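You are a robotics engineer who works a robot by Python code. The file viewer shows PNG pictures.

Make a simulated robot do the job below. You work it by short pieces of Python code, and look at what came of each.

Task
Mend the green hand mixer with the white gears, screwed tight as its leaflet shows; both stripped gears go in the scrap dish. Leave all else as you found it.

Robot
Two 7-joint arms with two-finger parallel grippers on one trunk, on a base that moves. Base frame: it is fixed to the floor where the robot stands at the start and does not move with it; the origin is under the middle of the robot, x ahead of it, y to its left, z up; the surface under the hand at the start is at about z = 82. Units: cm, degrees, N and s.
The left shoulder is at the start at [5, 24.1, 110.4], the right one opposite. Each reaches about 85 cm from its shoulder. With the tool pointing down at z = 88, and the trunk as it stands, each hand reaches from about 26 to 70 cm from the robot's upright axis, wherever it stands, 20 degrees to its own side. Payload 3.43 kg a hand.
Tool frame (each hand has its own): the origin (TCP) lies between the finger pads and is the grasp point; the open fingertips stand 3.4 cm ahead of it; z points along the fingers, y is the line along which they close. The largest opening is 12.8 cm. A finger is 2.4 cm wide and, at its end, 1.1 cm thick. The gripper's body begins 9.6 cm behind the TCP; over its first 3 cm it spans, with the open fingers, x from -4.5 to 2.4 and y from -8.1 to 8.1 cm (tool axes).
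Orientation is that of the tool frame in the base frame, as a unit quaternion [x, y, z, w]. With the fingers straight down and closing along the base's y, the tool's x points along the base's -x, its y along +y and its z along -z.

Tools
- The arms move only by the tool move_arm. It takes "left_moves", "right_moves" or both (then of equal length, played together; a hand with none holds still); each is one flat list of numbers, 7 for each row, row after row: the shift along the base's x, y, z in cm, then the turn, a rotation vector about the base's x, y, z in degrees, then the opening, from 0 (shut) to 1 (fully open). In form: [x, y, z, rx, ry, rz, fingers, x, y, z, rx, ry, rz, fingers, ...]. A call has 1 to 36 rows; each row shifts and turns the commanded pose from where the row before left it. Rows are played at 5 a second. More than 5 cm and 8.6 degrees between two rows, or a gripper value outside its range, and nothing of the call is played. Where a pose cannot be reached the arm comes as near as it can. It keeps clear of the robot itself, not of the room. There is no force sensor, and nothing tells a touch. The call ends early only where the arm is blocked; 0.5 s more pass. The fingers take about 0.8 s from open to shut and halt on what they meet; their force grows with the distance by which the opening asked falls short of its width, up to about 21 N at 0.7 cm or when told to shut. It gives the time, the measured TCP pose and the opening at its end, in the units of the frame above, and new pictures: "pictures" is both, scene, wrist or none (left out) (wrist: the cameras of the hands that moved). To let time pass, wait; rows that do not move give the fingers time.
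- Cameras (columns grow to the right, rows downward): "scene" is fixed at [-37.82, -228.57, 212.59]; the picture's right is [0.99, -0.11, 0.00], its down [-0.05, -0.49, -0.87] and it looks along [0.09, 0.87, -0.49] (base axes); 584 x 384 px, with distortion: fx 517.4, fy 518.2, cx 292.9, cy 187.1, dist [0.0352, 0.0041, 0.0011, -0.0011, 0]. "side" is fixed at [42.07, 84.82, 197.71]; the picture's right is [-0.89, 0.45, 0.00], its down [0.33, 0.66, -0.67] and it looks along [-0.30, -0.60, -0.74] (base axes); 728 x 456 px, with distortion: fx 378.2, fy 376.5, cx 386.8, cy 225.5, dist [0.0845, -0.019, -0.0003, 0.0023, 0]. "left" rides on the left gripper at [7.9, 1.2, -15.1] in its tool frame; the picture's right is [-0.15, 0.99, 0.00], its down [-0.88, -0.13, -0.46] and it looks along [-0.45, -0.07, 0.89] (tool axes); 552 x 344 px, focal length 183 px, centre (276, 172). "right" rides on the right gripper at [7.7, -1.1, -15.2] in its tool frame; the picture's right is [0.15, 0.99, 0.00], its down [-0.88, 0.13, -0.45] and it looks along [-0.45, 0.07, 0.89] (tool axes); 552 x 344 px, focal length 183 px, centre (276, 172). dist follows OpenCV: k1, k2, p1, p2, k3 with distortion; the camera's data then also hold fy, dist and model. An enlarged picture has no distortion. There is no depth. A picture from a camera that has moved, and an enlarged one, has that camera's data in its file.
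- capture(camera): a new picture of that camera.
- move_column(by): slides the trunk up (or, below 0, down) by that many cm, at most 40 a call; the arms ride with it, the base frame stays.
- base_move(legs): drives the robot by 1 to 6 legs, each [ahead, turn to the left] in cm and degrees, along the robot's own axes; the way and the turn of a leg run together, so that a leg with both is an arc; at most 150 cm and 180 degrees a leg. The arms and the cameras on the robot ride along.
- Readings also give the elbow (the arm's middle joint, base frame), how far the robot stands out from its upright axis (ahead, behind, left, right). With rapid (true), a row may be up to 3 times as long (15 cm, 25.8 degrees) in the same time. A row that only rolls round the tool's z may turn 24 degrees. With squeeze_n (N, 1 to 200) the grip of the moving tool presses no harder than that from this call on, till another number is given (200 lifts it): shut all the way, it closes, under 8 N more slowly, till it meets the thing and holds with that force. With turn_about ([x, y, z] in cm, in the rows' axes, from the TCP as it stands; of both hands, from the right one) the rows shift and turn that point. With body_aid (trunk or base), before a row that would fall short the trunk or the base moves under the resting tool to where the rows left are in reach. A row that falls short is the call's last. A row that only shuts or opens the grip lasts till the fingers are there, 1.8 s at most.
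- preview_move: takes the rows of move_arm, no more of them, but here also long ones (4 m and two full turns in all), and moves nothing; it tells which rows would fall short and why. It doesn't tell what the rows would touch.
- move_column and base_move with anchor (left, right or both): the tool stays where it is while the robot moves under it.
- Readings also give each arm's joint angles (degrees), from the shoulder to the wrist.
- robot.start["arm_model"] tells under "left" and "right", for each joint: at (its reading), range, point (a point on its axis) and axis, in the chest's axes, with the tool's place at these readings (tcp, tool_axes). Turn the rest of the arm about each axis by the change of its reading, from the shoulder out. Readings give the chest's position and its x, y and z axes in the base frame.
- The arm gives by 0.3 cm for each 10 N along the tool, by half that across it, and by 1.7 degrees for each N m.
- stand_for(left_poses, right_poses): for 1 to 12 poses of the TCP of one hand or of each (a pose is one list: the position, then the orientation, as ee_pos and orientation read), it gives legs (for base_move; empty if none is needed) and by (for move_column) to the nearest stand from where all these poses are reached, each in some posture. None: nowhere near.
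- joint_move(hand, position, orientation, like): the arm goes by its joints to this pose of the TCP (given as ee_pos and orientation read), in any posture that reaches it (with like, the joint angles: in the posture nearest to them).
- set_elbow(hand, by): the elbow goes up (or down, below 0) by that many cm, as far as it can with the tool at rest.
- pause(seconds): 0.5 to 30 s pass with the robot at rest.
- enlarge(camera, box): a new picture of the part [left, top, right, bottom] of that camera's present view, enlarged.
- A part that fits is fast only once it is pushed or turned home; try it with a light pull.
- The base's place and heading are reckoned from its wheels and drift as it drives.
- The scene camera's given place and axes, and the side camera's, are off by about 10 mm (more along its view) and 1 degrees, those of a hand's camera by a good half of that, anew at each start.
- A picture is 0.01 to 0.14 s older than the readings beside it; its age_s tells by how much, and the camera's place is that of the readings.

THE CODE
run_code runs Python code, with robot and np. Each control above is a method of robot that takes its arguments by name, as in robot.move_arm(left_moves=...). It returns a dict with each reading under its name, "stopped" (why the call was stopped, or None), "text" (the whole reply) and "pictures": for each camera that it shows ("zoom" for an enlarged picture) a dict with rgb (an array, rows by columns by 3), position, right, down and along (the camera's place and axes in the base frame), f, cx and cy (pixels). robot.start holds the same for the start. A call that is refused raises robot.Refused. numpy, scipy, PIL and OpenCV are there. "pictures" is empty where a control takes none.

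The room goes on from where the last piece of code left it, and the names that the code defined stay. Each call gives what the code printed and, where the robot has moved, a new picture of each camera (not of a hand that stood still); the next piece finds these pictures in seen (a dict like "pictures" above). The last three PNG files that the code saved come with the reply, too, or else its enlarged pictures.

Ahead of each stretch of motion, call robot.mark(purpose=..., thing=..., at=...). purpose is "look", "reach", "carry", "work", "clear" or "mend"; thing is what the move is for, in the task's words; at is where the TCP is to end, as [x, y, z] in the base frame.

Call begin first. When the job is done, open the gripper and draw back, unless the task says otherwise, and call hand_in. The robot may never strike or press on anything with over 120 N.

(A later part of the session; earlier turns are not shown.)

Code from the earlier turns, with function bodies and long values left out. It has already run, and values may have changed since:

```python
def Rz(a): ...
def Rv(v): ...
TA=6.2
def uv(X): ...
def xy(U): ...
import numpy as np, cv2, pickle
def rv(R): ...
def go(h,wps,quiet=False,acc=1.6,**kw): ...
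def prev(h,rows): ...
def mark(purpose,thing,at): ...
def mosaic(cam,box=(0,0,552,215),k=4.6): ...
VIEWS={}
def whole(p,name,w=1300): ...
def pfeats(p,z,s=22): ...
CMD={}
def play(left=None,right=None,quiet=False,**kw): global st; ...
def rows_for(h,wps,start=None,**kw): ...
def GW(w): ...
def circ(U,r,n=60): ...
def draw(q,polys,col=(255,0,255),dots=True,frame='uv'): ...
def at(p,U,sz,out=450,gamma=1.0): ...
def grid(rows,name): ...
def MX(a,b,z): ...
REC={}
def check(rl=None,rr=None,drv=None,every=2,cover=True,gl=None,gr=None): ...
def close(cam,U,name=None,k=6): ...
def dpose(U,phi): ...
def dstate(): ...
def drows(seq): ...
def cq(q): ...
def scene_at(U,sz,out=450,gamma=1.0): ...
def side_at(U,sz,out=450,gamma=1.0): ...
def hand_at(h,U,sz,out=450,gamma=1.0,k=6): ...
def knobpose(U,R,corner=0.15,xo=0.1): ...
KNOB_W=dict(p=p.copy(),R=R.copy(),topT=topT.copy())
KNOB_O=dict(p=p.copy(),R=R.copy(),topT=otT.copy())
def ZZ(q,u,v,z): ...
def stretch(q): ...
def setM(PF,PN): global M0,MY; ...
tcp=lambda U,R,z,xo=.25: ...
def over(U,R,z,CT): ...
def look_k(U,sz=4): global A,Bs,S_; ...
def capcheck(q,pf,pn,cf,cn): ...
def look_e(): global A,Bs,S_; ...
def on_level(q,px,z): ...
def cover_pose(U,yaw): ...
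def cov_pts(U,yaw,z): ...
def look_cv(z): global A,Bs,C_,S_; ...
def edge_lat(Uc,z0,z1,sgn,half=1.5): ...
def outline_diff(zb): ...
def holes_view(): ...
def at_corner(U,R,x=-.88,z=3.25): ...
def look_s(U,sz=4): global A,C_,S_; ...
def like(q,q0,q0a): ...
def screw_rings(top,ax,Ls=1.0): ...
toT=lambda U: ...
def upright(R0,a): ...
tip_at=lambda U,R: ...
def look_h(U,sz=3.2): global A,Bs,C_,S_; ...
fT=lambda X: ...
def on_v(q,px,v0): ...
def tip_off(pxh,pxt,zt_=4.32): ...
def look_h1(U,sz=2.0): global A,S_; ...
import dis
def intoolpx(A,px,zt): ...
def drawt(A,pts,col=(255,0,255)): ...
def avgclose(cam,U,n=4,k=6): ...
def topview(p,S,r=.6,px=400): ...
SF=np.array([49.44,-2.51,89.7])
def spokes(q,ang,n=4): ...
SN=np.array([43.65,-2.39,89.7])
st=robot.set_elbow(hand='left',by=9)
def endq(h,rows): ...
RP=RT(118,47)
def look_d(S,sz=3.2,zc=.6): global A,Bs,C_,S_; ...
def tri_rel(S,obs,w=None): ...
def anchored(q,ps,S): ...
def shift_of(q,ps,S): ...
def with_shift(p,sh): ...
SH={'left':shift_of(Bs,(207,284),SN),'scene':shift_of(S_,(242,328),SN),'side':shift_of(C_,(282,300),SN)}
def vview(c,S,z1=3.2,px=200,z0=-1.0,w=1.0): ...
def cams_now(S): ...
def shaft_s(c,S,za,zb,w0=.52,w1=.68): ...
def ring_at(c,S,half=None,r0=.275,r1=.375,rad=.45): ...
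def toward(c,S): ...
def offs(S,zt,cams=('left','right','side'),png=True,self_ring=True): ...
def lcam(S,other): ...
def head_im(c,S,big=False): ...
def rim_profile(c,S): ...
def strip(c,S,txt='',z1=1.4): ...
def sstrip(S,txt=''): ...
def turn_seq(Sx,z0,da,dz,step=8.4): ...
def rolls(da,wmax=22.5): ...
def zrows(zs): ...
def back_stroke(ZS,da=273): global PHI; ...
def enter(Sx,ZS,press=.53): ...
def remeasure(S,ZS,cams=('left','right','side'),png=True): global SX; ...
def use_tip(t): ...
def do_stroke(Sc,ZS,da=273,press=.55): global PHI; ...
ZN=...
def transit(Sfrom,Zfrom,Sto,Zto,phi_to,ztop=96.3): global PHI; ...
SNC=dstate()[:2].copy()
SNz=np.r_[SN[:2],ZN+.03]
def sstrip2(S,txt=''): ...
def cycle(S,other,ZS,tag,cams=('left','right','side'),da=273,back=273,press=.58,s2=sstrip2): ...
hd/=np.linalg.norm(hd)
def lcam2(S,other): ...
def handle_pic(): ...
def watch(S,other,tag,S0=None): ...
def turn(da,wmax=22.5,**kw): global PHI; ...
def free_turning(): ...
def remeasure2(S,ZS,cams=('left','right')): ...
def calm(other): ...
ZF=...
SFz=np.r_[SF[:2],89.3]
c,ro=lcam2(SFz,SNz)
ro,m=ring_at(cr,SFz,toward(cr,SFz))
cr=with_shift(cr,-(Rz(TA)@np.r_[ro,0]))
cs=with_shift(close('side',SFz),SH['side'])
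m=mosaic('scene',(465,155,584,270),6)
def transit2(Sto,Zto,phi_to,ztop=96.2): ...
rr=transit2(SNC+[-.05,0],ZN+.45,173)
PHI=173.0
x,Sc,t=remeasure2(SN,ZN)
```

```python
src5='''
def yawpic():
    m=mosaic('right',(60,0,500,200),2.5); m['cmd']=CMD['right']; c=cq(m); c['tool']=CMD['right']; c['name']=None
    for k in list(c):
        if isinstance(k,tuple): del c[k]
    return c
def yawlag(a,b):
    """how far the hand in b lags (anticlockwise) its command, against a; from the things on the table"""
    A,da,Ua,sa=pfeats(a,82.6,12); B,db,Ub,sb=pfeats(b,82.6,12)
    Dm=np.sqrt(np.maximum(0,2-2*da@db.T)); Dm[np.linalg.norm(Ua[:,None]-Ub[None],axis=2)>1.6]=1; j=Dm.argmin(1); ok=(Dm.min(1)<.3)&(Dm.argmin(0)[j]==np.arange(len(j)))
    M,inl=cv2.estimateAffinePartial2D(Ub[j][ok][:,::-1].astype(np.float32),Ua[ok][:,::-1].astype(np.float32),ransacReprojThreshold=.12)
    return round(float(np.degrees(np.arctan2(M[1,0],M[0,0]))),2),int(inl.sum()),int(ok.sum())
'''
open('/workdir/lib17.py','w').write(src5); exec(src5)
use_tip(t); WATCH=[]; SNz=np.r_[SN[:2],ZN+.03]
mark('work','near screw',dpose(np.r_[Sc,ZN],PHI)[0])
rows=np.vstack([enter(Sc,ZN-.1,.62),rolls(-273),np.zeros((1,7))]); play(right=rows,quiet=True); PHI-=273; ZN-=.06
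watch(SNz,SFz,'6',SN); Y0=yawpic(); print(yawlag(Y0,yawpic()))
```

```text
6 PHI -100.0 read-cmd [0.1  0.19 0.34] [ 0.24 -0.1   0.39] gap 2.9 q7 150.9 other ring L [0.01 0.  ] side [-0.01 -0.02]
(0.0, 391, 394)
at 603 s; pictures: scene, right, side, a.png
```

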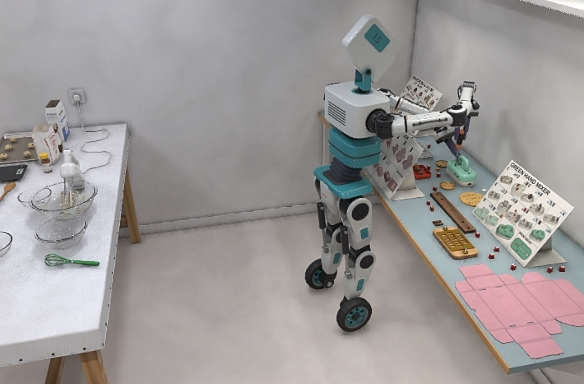

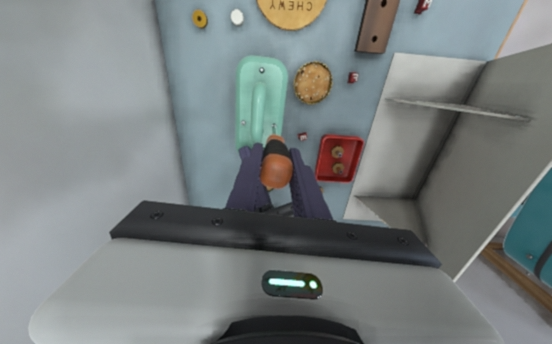

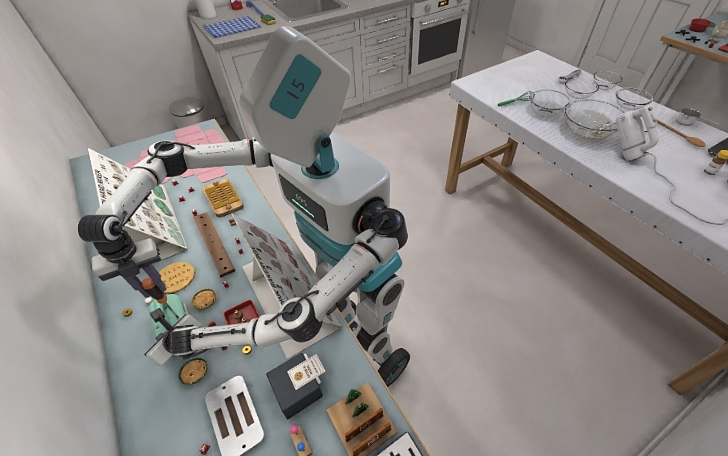

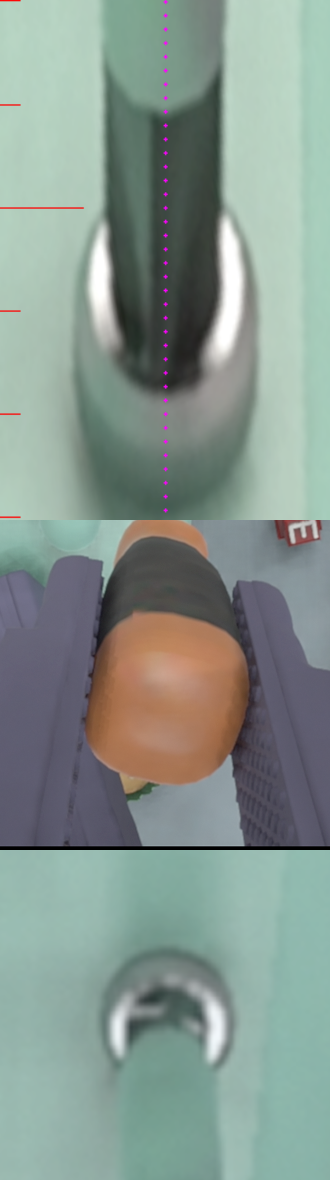

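```python
play(right=back_stroke(ZN-.05,273),quiet=True)
x,Sc,t=remeasure2(SN,ZN); use_tip(t)
rows=np.vstack([enter(Sc,ZN-.1,.65),rolls(-93),np.zeros((1,7))]); play(right=rows,quiet=True); PHI-=93
watch(SNz,SFz,'7a',SN); Y1=yawpic(); print(yawlag(Y0,Y1))
YS=[Y1]
for k in 'bc':
    turn(-90); watch(SNz,SFz,'7'+k,SN); YS.append(yawpic()); print(yawlag(Y0,YS[-1]))
    if st['right_finger_gap']>2.96: break
ZN-=.04
```

```text
left [0. 0.] 2.21 -0.02 0.59; right [-0.1  -0.05] 2.08 0.05 0.59; off [ 0.02 -0.05] screw [43.55 -2.44] tip [-0.34 -0.07 18.83]
7a PHI 80.0 read-cmd [-0.    0.03  0.39] [-0.03 -0.2   0.39] gap 2.9 q7 -28.3 other ring L [-0.  0.] side [-0.01 -0.02]
(1.09, 14, 34)
7b PHI -10.0 read-cmd [0.04 0.1  0.22] [-0.01  0.15  0.49] gap 2.9 q7 61.9 other ring L [-0. -0.] side [-0.01 -0.02]
(0.33, 23, 33)
7c PHI -100.0 read-cmd [0.16 0.06 0.46] [0.43 0.08 0.55] gap 2.9 q7 150.5 other ring L [-0.  0.] side [-0.01 -0.02]
(0.14, 207, 234)
at 612 s; pictures: scene, side, b.png, a.png
```

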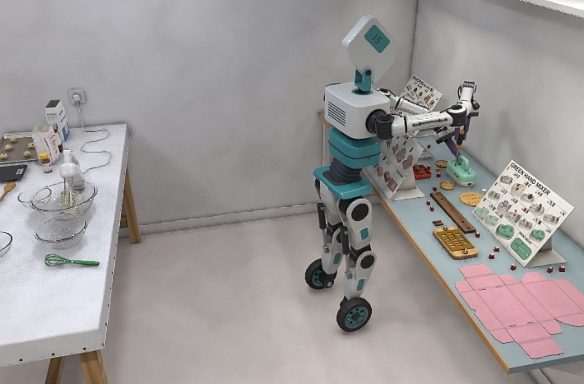

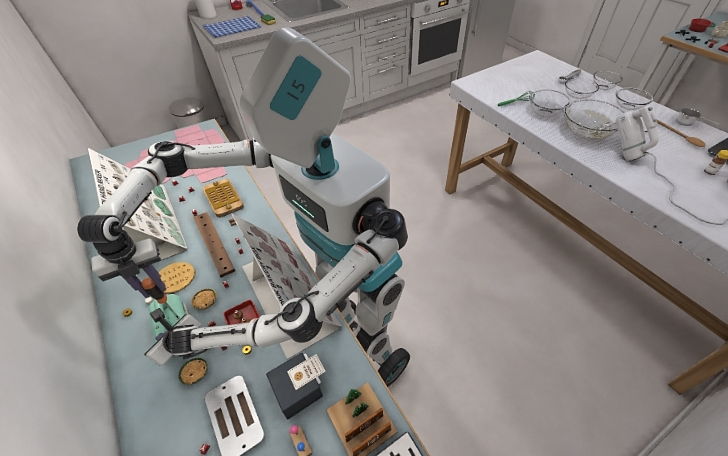

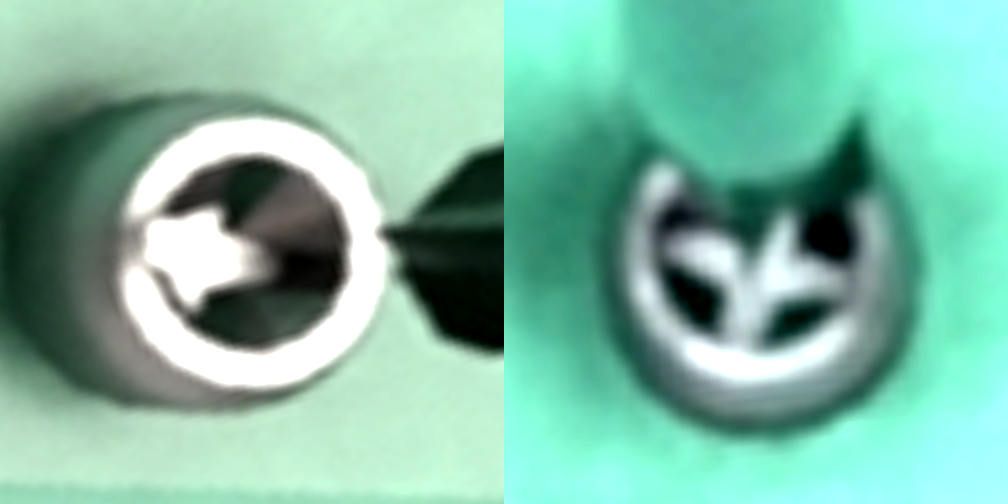

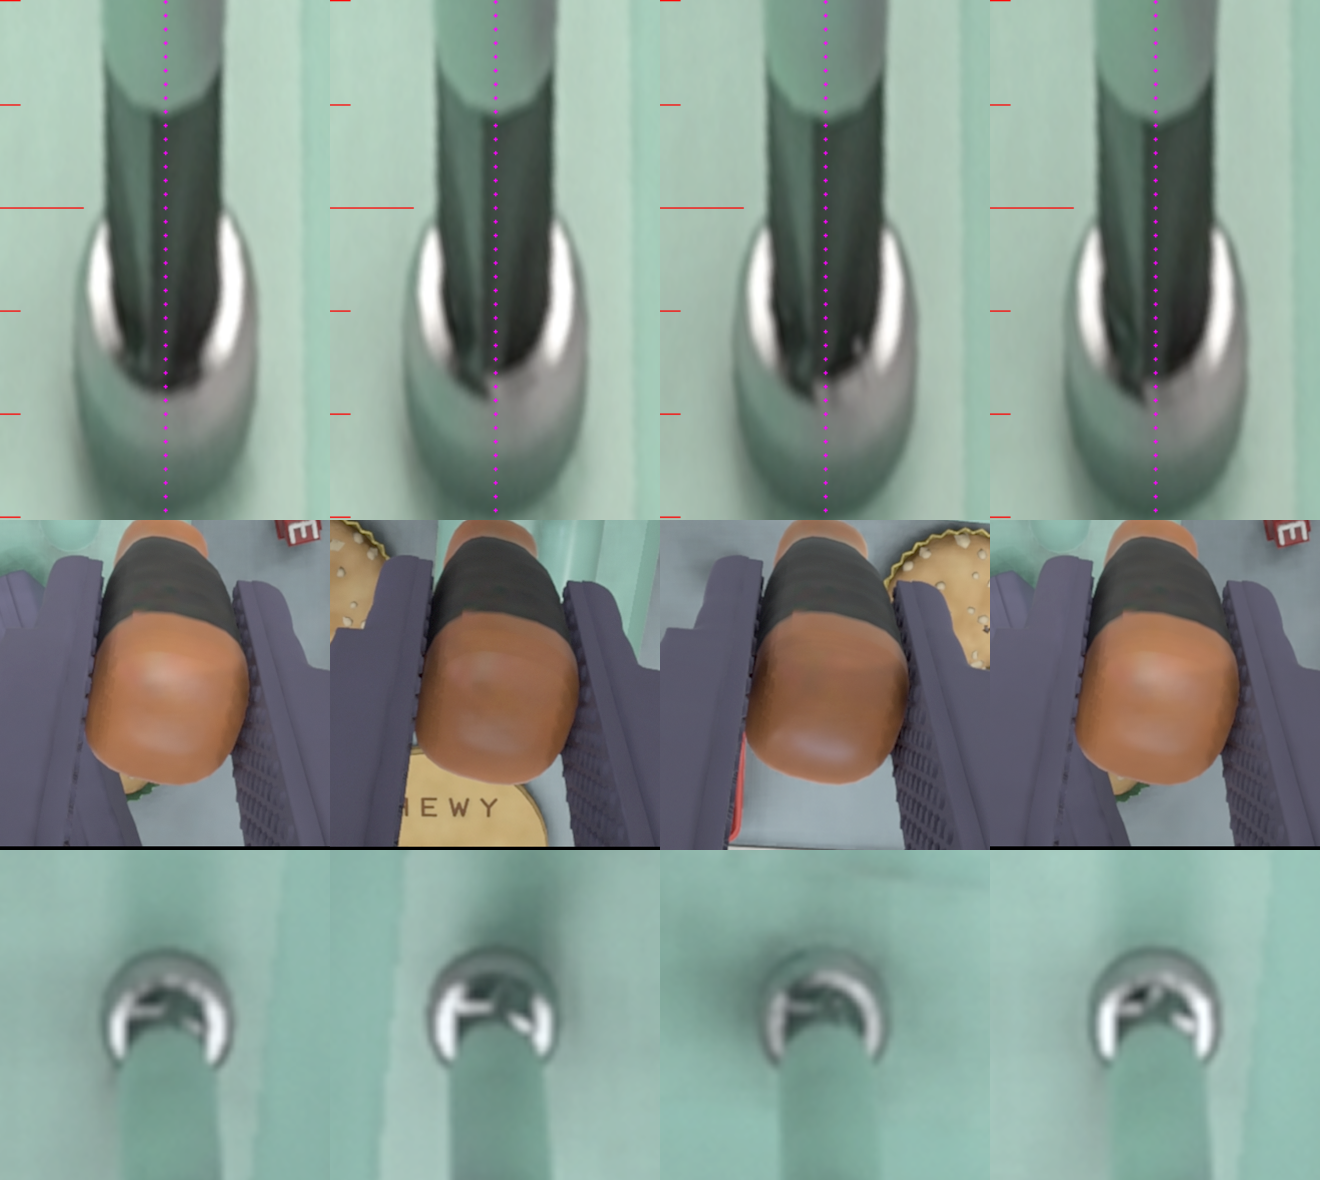

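```python
play(right=np.vstack([[[0,0,0,0,0,1.5,0]],back_stroke(ZN-.05,92.5)]),quiet=True); PHI+=1.5
x,Sc,t=remeasure2(SN,ZN,('left','right')) if False else (None,None,None)
# the right camera now looks from the wall side; the left one from the side
x,Sc,t=remeasure2(SN,ZN); use_tip(t)
rows=np.vstack([enter(Sc,ZN-.1,.7),rolls(-49),np.zeros((1,7))]); play(right=rows,quiet=True); PHI-=49
watch(SNz,SFz,'8a',SN); YS.append(yawpic()); print(yawlag(Y0,YS[-1]))
turn(-22); watch(SNz,SFz,'8b',SN); YS.append(yawpic()); print(yawlag(Y0,YS[-1]))
```

```text
left [0. 0.] 2.36 -0.047 0.595; right [-0.13 -0.05] 2.13 -0.012 0.605; off [ 0.05 -0.  ] screw [43.52 -2.44] tip [-0.35 -0.07 18.83]
8a PHI -55.0 read-cmd [0.07 0.09 0.41] [ 0.13 -0.06  1.06] gap 2.89 q7 106.2 other ring L [0.01 0.  ] side [-0.01 -0.02]
(0.68, 78, 106)
8b PHI -77.0 read-cmd [0.15 0.1  0.5 ] [ 0.24 -0.2   0.94] gap 2.89 q7 128.0 other ring L [0. 0.] side [-0.01 -0.02]
(0.39, 104, 132)
at 617 s; pictures: scene, right, side, b.png, a.png
```

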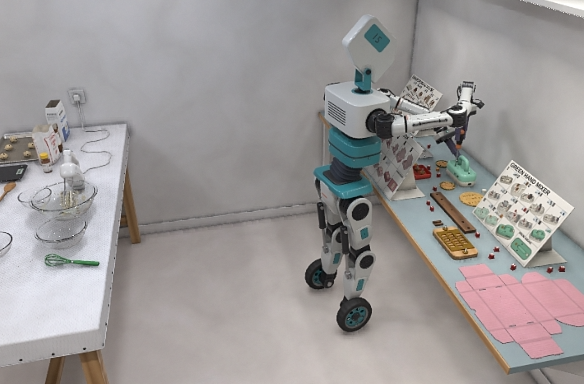

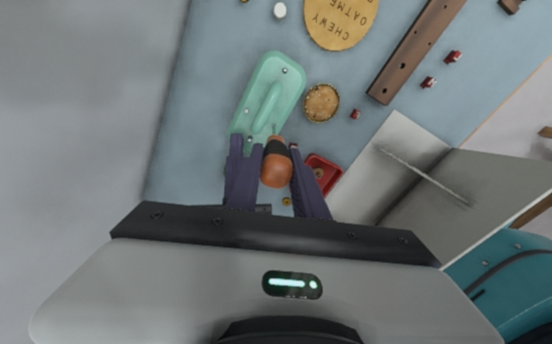

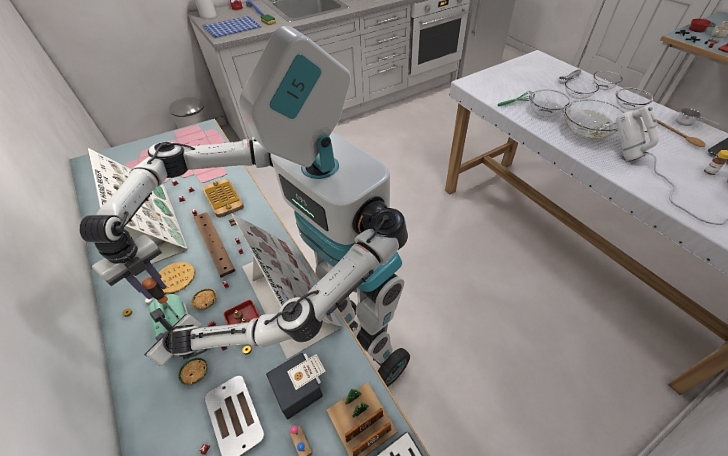

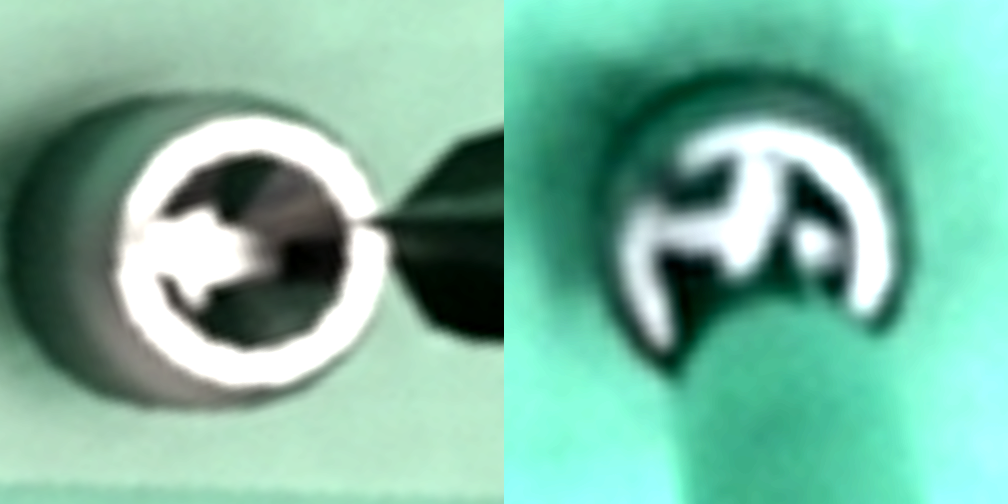

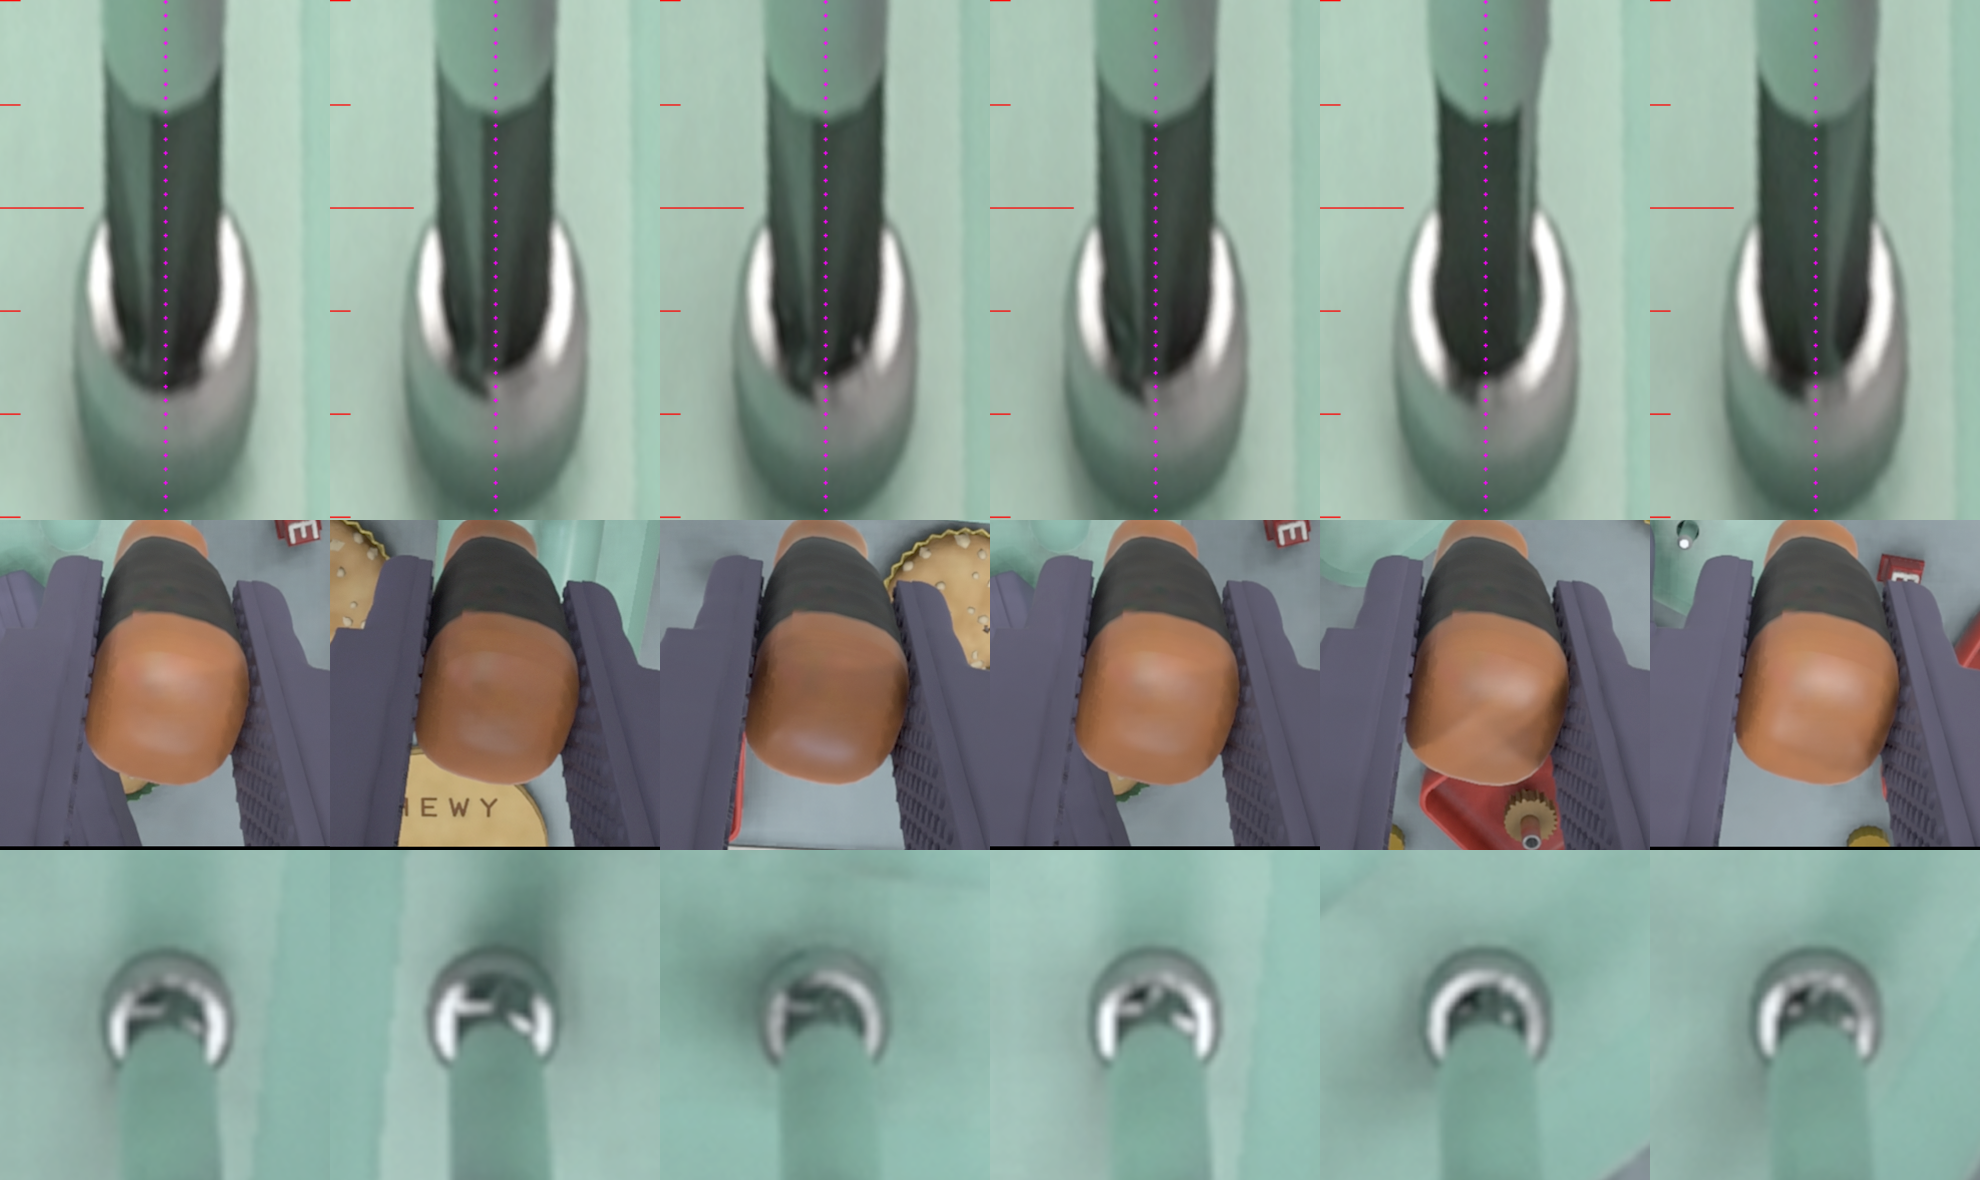

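```python
def pp_(d):
    for k,v in d.items():
        if isinstance(v,tuple): print(' ',k,uv(v[0]).round(2),(Rz(-TA)@v[1]).round(2).tolist())
        elif isinstance(v,np.ndarray) and v.shape==(3,3): print(' ',k,(Rz(-TA)@v).round(2).tolist())
        else: print(' ',k,v if not isinstance(v,dict) else v.keys())
print('O'); pp_(KNOB_O); print('W'); pp_(KNOB_W); print('REC'); print(type(REC['white_home'])); print(REC['white_home'] if not isinstance(REC['white_home'],dict) else REC['white_home'].keys())
dis.dis(knobpose)
BO=np.array([39.6,7.7,82.5]); BW=np.array([51.3,-19.4,82.5])
grid([[at(close('right',BW,None,6),BW,5,480,.8),side_at(BW,6,480,.8),scene_at(BW,6,480,.8)],[at(close('right',BO,None,6),BO,5,480,.8),side_at(BO,6,480,.8),scene_at(BO,6,480,.8)]],'/workdir/a.png')
```

```text
O
  p [75.06  7.69 92.6 ]
  R [[0.29, -0.94, 0.19], [-0.79, -0.34, -0.51], [0.54, -0.0, -0.84]]
  topT [ 0.32 -0.    2.6 ]
  park [38.82  8.38 85.59] [[0.29, -0.94, 0.19], [-0.79, -0.34, -0.51], [0.54, -0.0, -0.84]]
  footT [-0.49 -0.    3.86]
  U [39.64  7.72 83.48]
W
  p [77.52 -8.48 93.35]
  R [[-0.06, 1.0, -0.04], [0.81, 0.07, 0.58], [0.58, 0.0, -0.82]]
  topT [0.37 0.01 2.67]
  park [ 49.46 -20.81  85.53] [[0.68, 0.56, 0.48], [0.46, -0.83, 0.32], [0.58, 0.0, -0.82]]
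  footT [-0.5   0.01  3.89]
  U [ 51.3 -19.4  83.2]
REC
<class 'tuple'>
(array([80.68, -6.85, 92.5 ]), array([[-0.16,  0.99,  0.  ],
       [ 0.99,  0.16,  0.  ],
       [ 0.  ,  0.  , -1.  ]]))
  4           RESUME                   0

  6           LOAD_FAST                1 (R)
              LOAD_CONST               1 ((2, 0))
              BINARY_SUBSCR
              STORE_FAST               4 (sx)
              LOAD_CONST               2 (-1.05)
              LOAD_GLOBAL              0 (np)
              LOAD_ATTR                3 (sign + NULL|self)
              LOAD_FAST                4 (sx)
              CALL                     1
              BINARY_OP                5 (*)
              STORE_FAST_LOAD_FAST    82 (low, corner)
              LOAD_FAST_LOAD_FAST     53 (xo, low)
              BINARY_OP               10 (-)
              LOAD_FAST                4 (sx)
              BINARY_OP                5 (*)
              BINARY_OP                0 (+)
              STORE_FAST               6 (dz)

  7           LOAD_GLOBAL              5 (xy + NULL)
              LOAD_GLOBAL              0 (np)
              LOAD_ATTR                7 (array + NULL|self)
              LOAD_FAST                0 (U)
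              LOAD_GLOBAL              8 (float)
              CALL                     2
              LOAD_CONST               3 (0)
              LOAD_CONST               3 (0)
              LOAD_FAST                6 (dz)
              BUILD_LIST               3
              BINARY_OP                0 (+)
              CALL                     1
              LOAD_FAST                1 (R)
              LOAD_GLOBAL              0 (np)
              LOAD_ATTR                7 (array + NULL|self)
              LOAD_FAST                3 (xo)
              LOAD_CONST               3 (0)
              LOAD_CONST               4 (3.4)
              BUILD_LIST               3
              CALL                     1
              BINARY_OP                4 (@)
              BINARY_OP               10 (-)
              RETURN_VALUE
at 617 s; pictures: a.png
```

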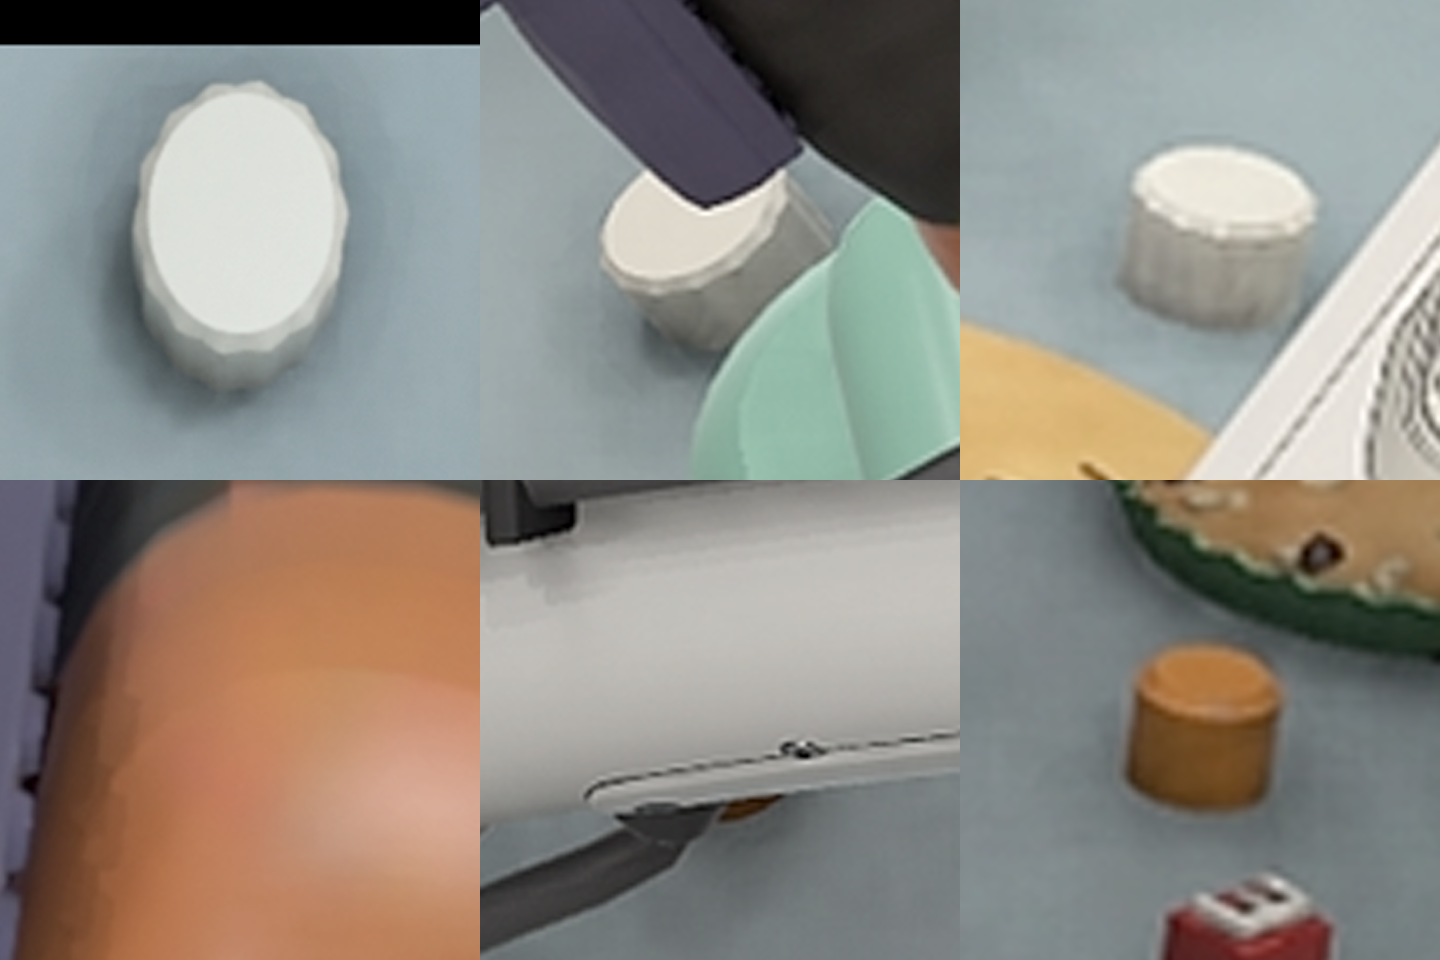

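```python
RO=KNOB_O['R']; pO=KNOB_O['park'][0]+[0,0,-.25]
U0=dstate()
r0=np.vstack([[[0,0,0,0,0,1.5,0]],zrows([ZN-.2,ZN+.6])])
p_,R_=CMD['right']; st_r=(p_+r0[:,:3].sum(0),Rz(1.5)@R_)
pm,Rm=dpose([43.4,-2.8,94.5],PHI+25); pe,Re=dpose([41.5,-8.5,97.2],10)
rr=np.vstack([r0,rows_for('right',[dict(p=pm,R=Rm),dict(p=pe,R=Re)],start=st_r)])
pl0=CMD['left'][0]
rl=rows_for('left',[dict(p=pl0+[0,0,2.6]-.8*hd,v=1.3,b=1.0),dict(p=xy([42.5,9.5,94]),R=Rv(rv(RO@RP.T)*.7)@RP,g=GW(3.0),v=2.5),dict(p=pO-3.6*RO[:,2],R=RO,v=2.2)])
rl=np.vstack([np.zeros((3,7)),rl])
print(len(rl),len(rr)); q=check(rl,rr,drv='right',every=2,gr=3,gl=0); prev('left',rl); prev('right',rr)
```

```text
12 16
0 L [48.  5. 92.] R [ 44.  -2. 107.] L-R 6.0 leaflets 4.6 13.8 mixer 0.0 0.1 q7 131 127
2 L [48.  5. 92.] R [ 44.  -2. 109.] L-R 6.0 leaflets 4.6 14.1 mixer 0.0 1.2 q7 131 127
4 L [47.  5. 94.] R [ 43.  -3. 110.] L-R 4.8 leaflets 6.3 14.4 mixer 1.2 1.6 q7 134 119
6 L [45.  8. 94.] R [ 43.  -3. 113.] L-R 7.0 leaflets 8.4 15.0 mixer 1.9 1.7 q7 138 103
8 L [41. 10. 92.] R [ 43.  -4. 114.] L-R 10.5 leaflets 8.6 15.4 mixer 2.1 2.4 q7 141 88
10 L [39. 10. 89.] R [ 42.  -6. 115.] L-R 12.7 leaflets 7.1 15.8 mixer 2.8 3.1 q7 143 72
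12 L [38. 10. 88.] R [ 42.  -7. 115.] L-R 14.4 leaflets 6.6 16.0 mixer 3.2 3.8 q7 143 56
14 L [38. 10. 88.] R [ 42.  -8. 116.] L-R 15.4 leaflets 6.6 16.3 mixer 3.2 4.5 q7 143 43
15 L [38. 10. 88.] R [ 41.  -9. 116.] L-R 15.6 leaflets 6.6 16.3 mixer 3.2 4.6 q7 143 40
every row is in reach
every row is in reach
at 617 s; pictures: scene, side
```

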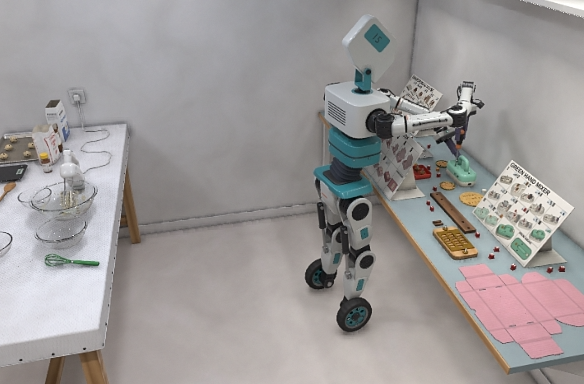

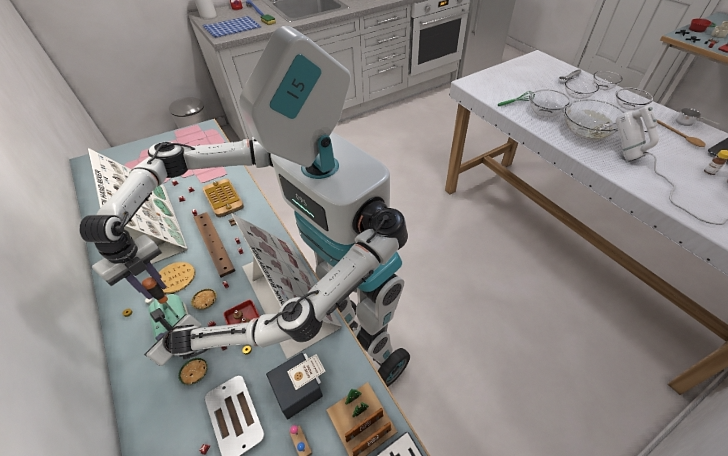

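```python
mark('reach','orange button',pO)
play(left=rl,right=rr); PHI=10.0
ROD=MX(0,4.25,90.15)
A=hand_at('left',BO,5,620,.8); Br=hand_at('right',BO,5,620,.8); S_=scene_at(BO+[0,0,1],7,620,.8)
A2=hand_at('right',ROD,4,620,.8); S2_=scene_at(ROD,5,620,.8); C2_=side_at(ROD,5,620,.8)
grid([[A,Br,S_],[A2,S2_,C2_]],'/workdir/a.png')
```

```text
left cmd [38.15 10.23 88.36] read-cmd [-0.07 -0.03  0.04] [-0.08 -0.02  0.23] gap 3.01 q [86, 16, -113, 75, 112, -37, 145] elb [ 14.  41. 120.]
right cmd [ 41.49  -8.5  116.03] read-cmd [ 0.04 -0.06  0.11] [-0.23  0.29  0.08] gap 2.91 q [107, 39, -87, 80, -80, 106, 40] elb [ 23. -31. 131.]
t 621.4 chest [-14.07   3.77 123.13]
at 621 s; pictures: scene, right, left, side, a.png
```

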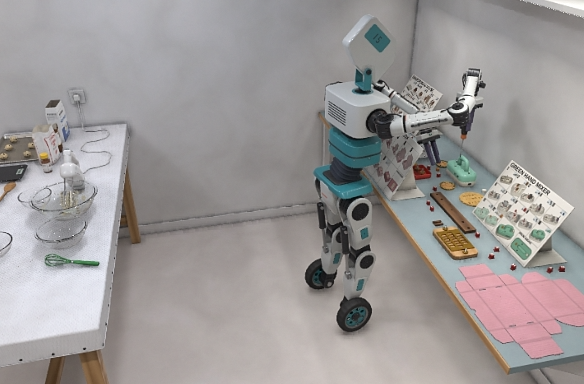

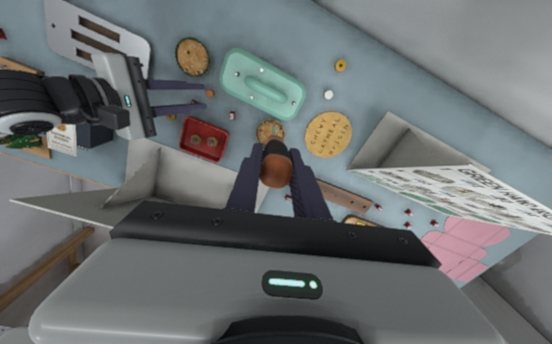

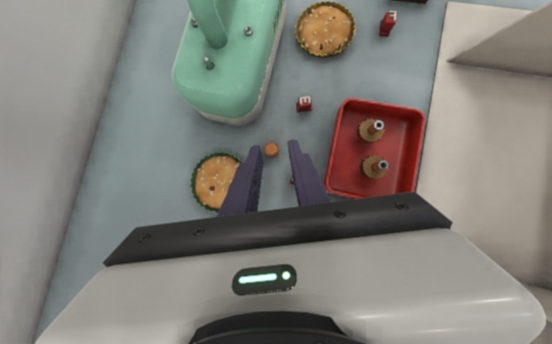

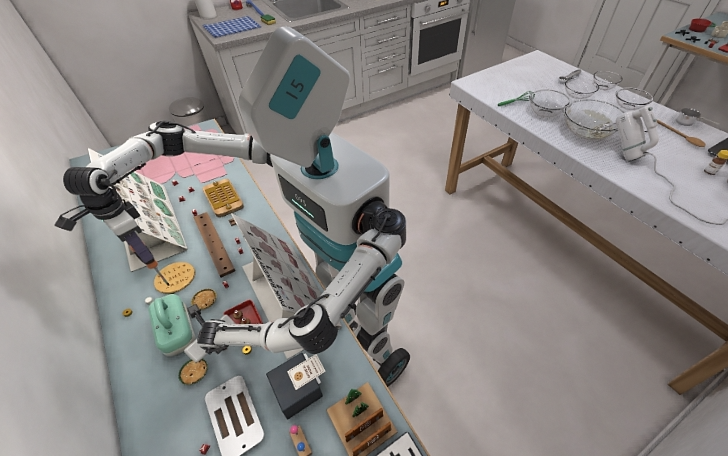

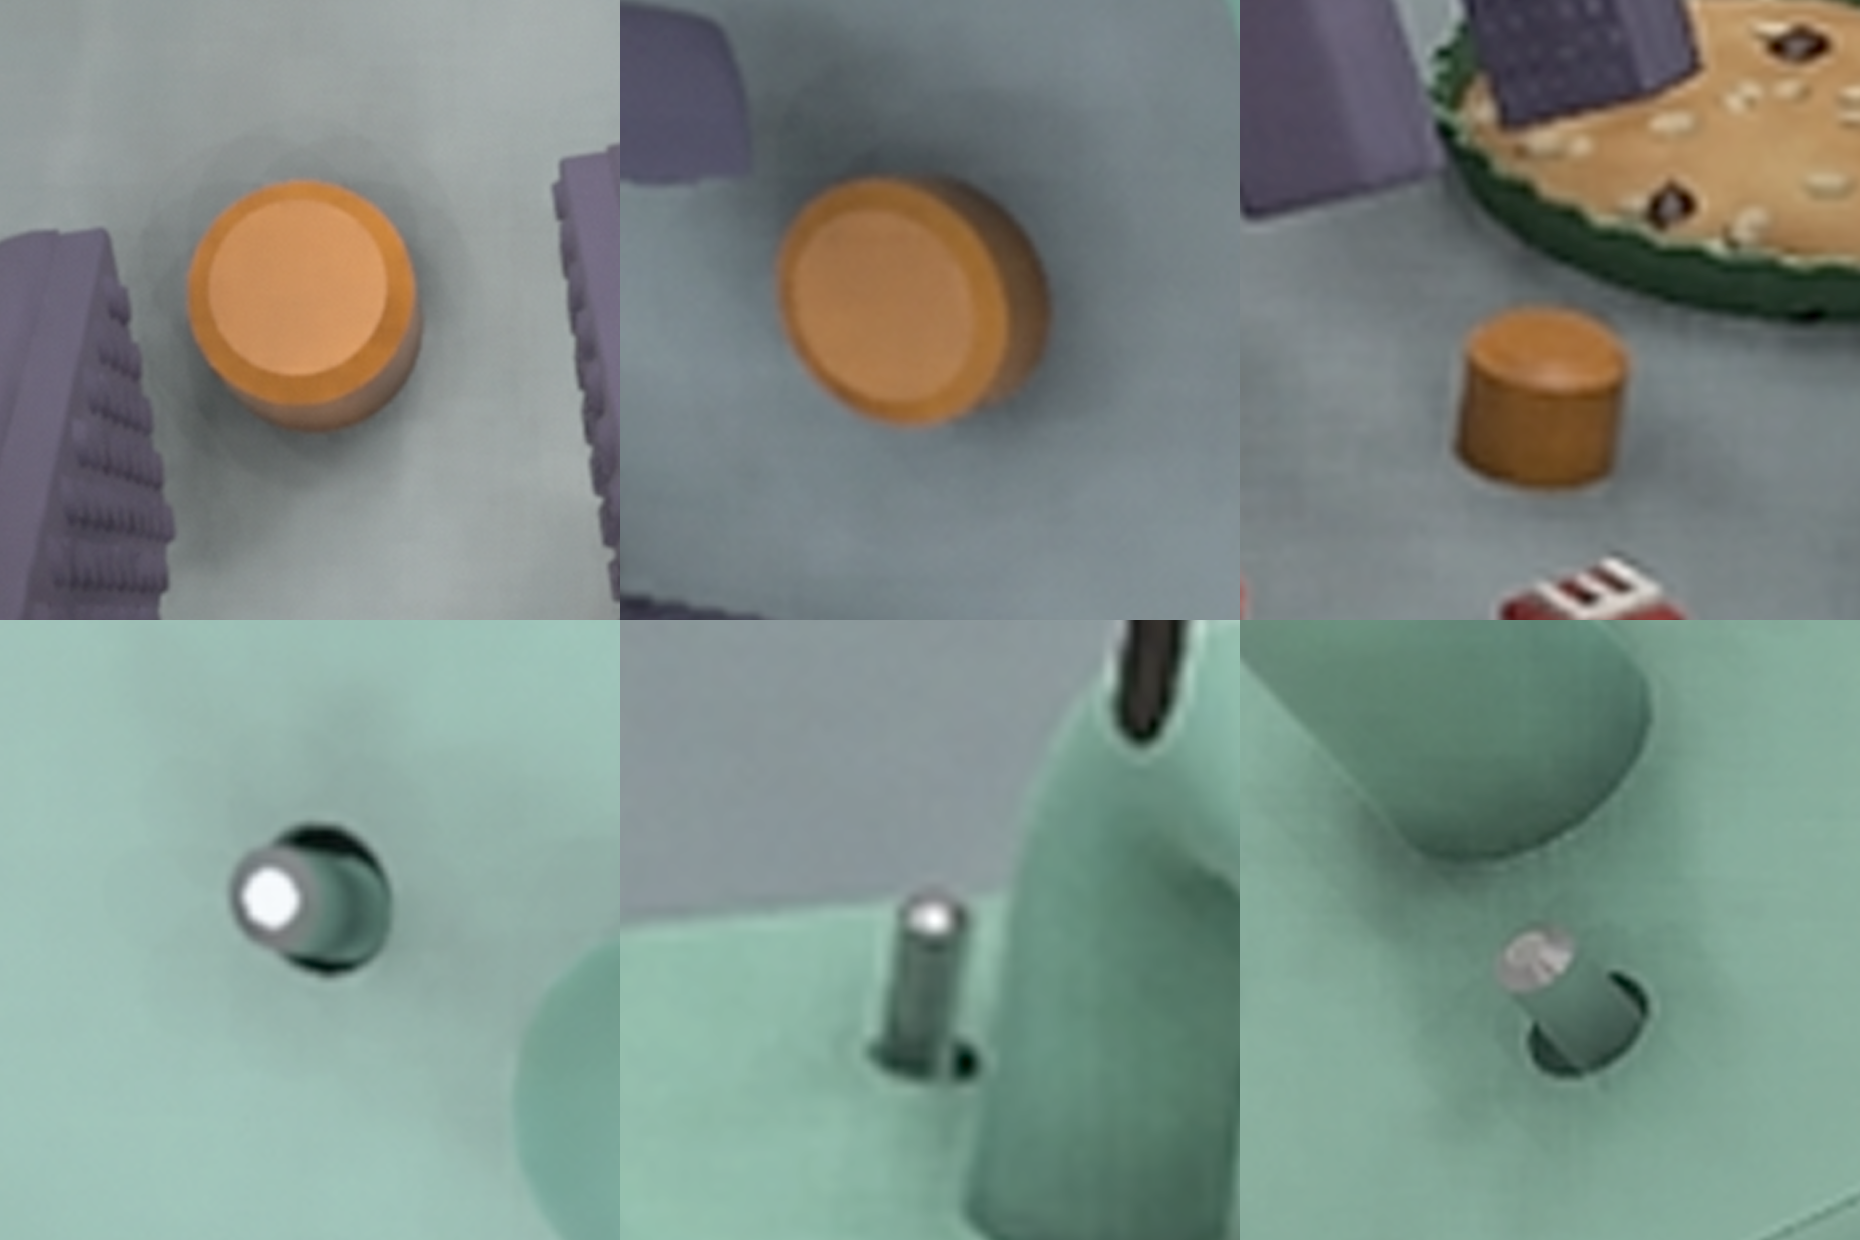

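```python
for z in (83.1,83.2,83.3): print(ZZ(A,298,287,z).round(2),ZZ(Br,883-620,305,z).round(2))
print('dia',np.linalg.norm(ZZ(A,188,297,83.05)-ZZ(A,416,290,83.05)))
print(ZZ(A2,270,898-620,90.15).round(2),'hole',ZZ(A2,326,899-620,88.85).round(2))
cr=cq(close('right',(SN+SF)/2,None,6)); SNt=np.r_[SN[:2],89.3]; SFt=np.r_[SF[:2],89.3]
rn,_=ring_at(cr,SNt); rf,_=ring_at(cr,SFt); print(SNt[:2]+rn,SFt[:2]+rf)
cl=cq(mosaic('left',(170,5,270,85),6)|{'cmd':CMD['left']}); 
ln,_=ring_at(cl,SNt); lf,_=ring_at(cl,SFt); print(SNt[:2]+ln,SFt[:2]+lf)
Lr=at(cl,ROD,4,620,.8); grid([[Lr,at(cl,MX(0,1,89),11,620,.8)]],'/workdir/a.png')
```

```text
[39.65  7.65 83.1 ] [39.59  7.9  83.1 ]
[39.63  7.67 83.2 ] [39.61  7.87 83.2 ]
[39.62  7.69 83.3 ] [39.63  7.84 83.3 ]
dia 1.8053814963185255
[46.62  2.01 90.15] hole [46.71  1.89 88.85]
[43.63 -2.27] [49.42 -2.41]
[43.62 -2.34] [49.42 -2.5 ]
at 621 s; pictures: a.png
```

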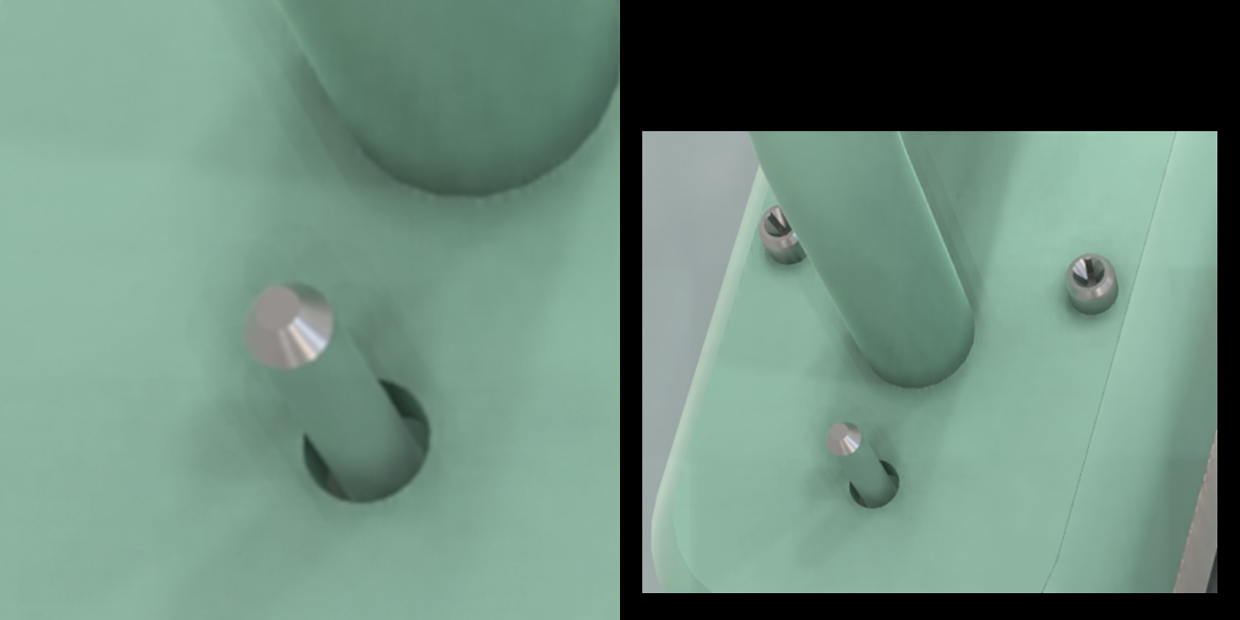

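```python
HOLE=np.r_[ZZ(A2,326,279,88.85)[:2]-(rn+rf)/2,88.85]; print('hole',HOLE, ZZ(Lr,367,440,88.85)[:2]-(ln+lf)/2)
X,e=tri_rel(HOLE,[(Lr,(367,440),(277,307)),(A2,(326,279),(270,278)),(C2_,(348,402),(297,330)),(S2_,(302,438),(313,295))],[1,1,.5,.5]); print('rod top',X,e); ROD=X
BT=np.array([39.63,7.67,83.2]); topT=np.array([-.18,0,2.88]); pO=xy(BT)-RO@topT; print(uv(pO))
mark('reach','orange button',pO)
go('left',[dict(p=pO-1.2*RO[:,2],v=1.6),dict(p=pO,v=.6)])
A=hand_at('left',BO,4,620,.8); Br=hand_at('right',BO+[0,0,.5],5,620,.8); S_=scene_at(BO+[0,0,.5],5,620,.8)
pT_,RT_=CMD['left']; g=st['left_finger_gap']/2
grid([[draw(A,[circ(BT,.68)]+[[uv(pT_+RT_@[x,s*g,3.5]) for x in np.linspace(-1.2,1.2,20)] for s in (-1,1)]),Br,S_]],'/workdir/a.png')
```

```text
hole [46.73  1.78 88.85] [46.78  1.69]
rod top [46.65  1.87 90.18] [0.059, 0.03, 0.047, 0.073]
[39.15  9.   85.71]
left cmd [39.15  9.   85.71] read-cmd [-0.1  -0.01  0.07] [-0.07 -0.07  0.08] gap 3.01 q [82, 12, -112, 68, 112, -37, 142] elb [ 14.  39. 118.]
t 622.6 chest [-14.07   3.77 123.13]
at 623 s; pictures: scene, left, side, a.png
```

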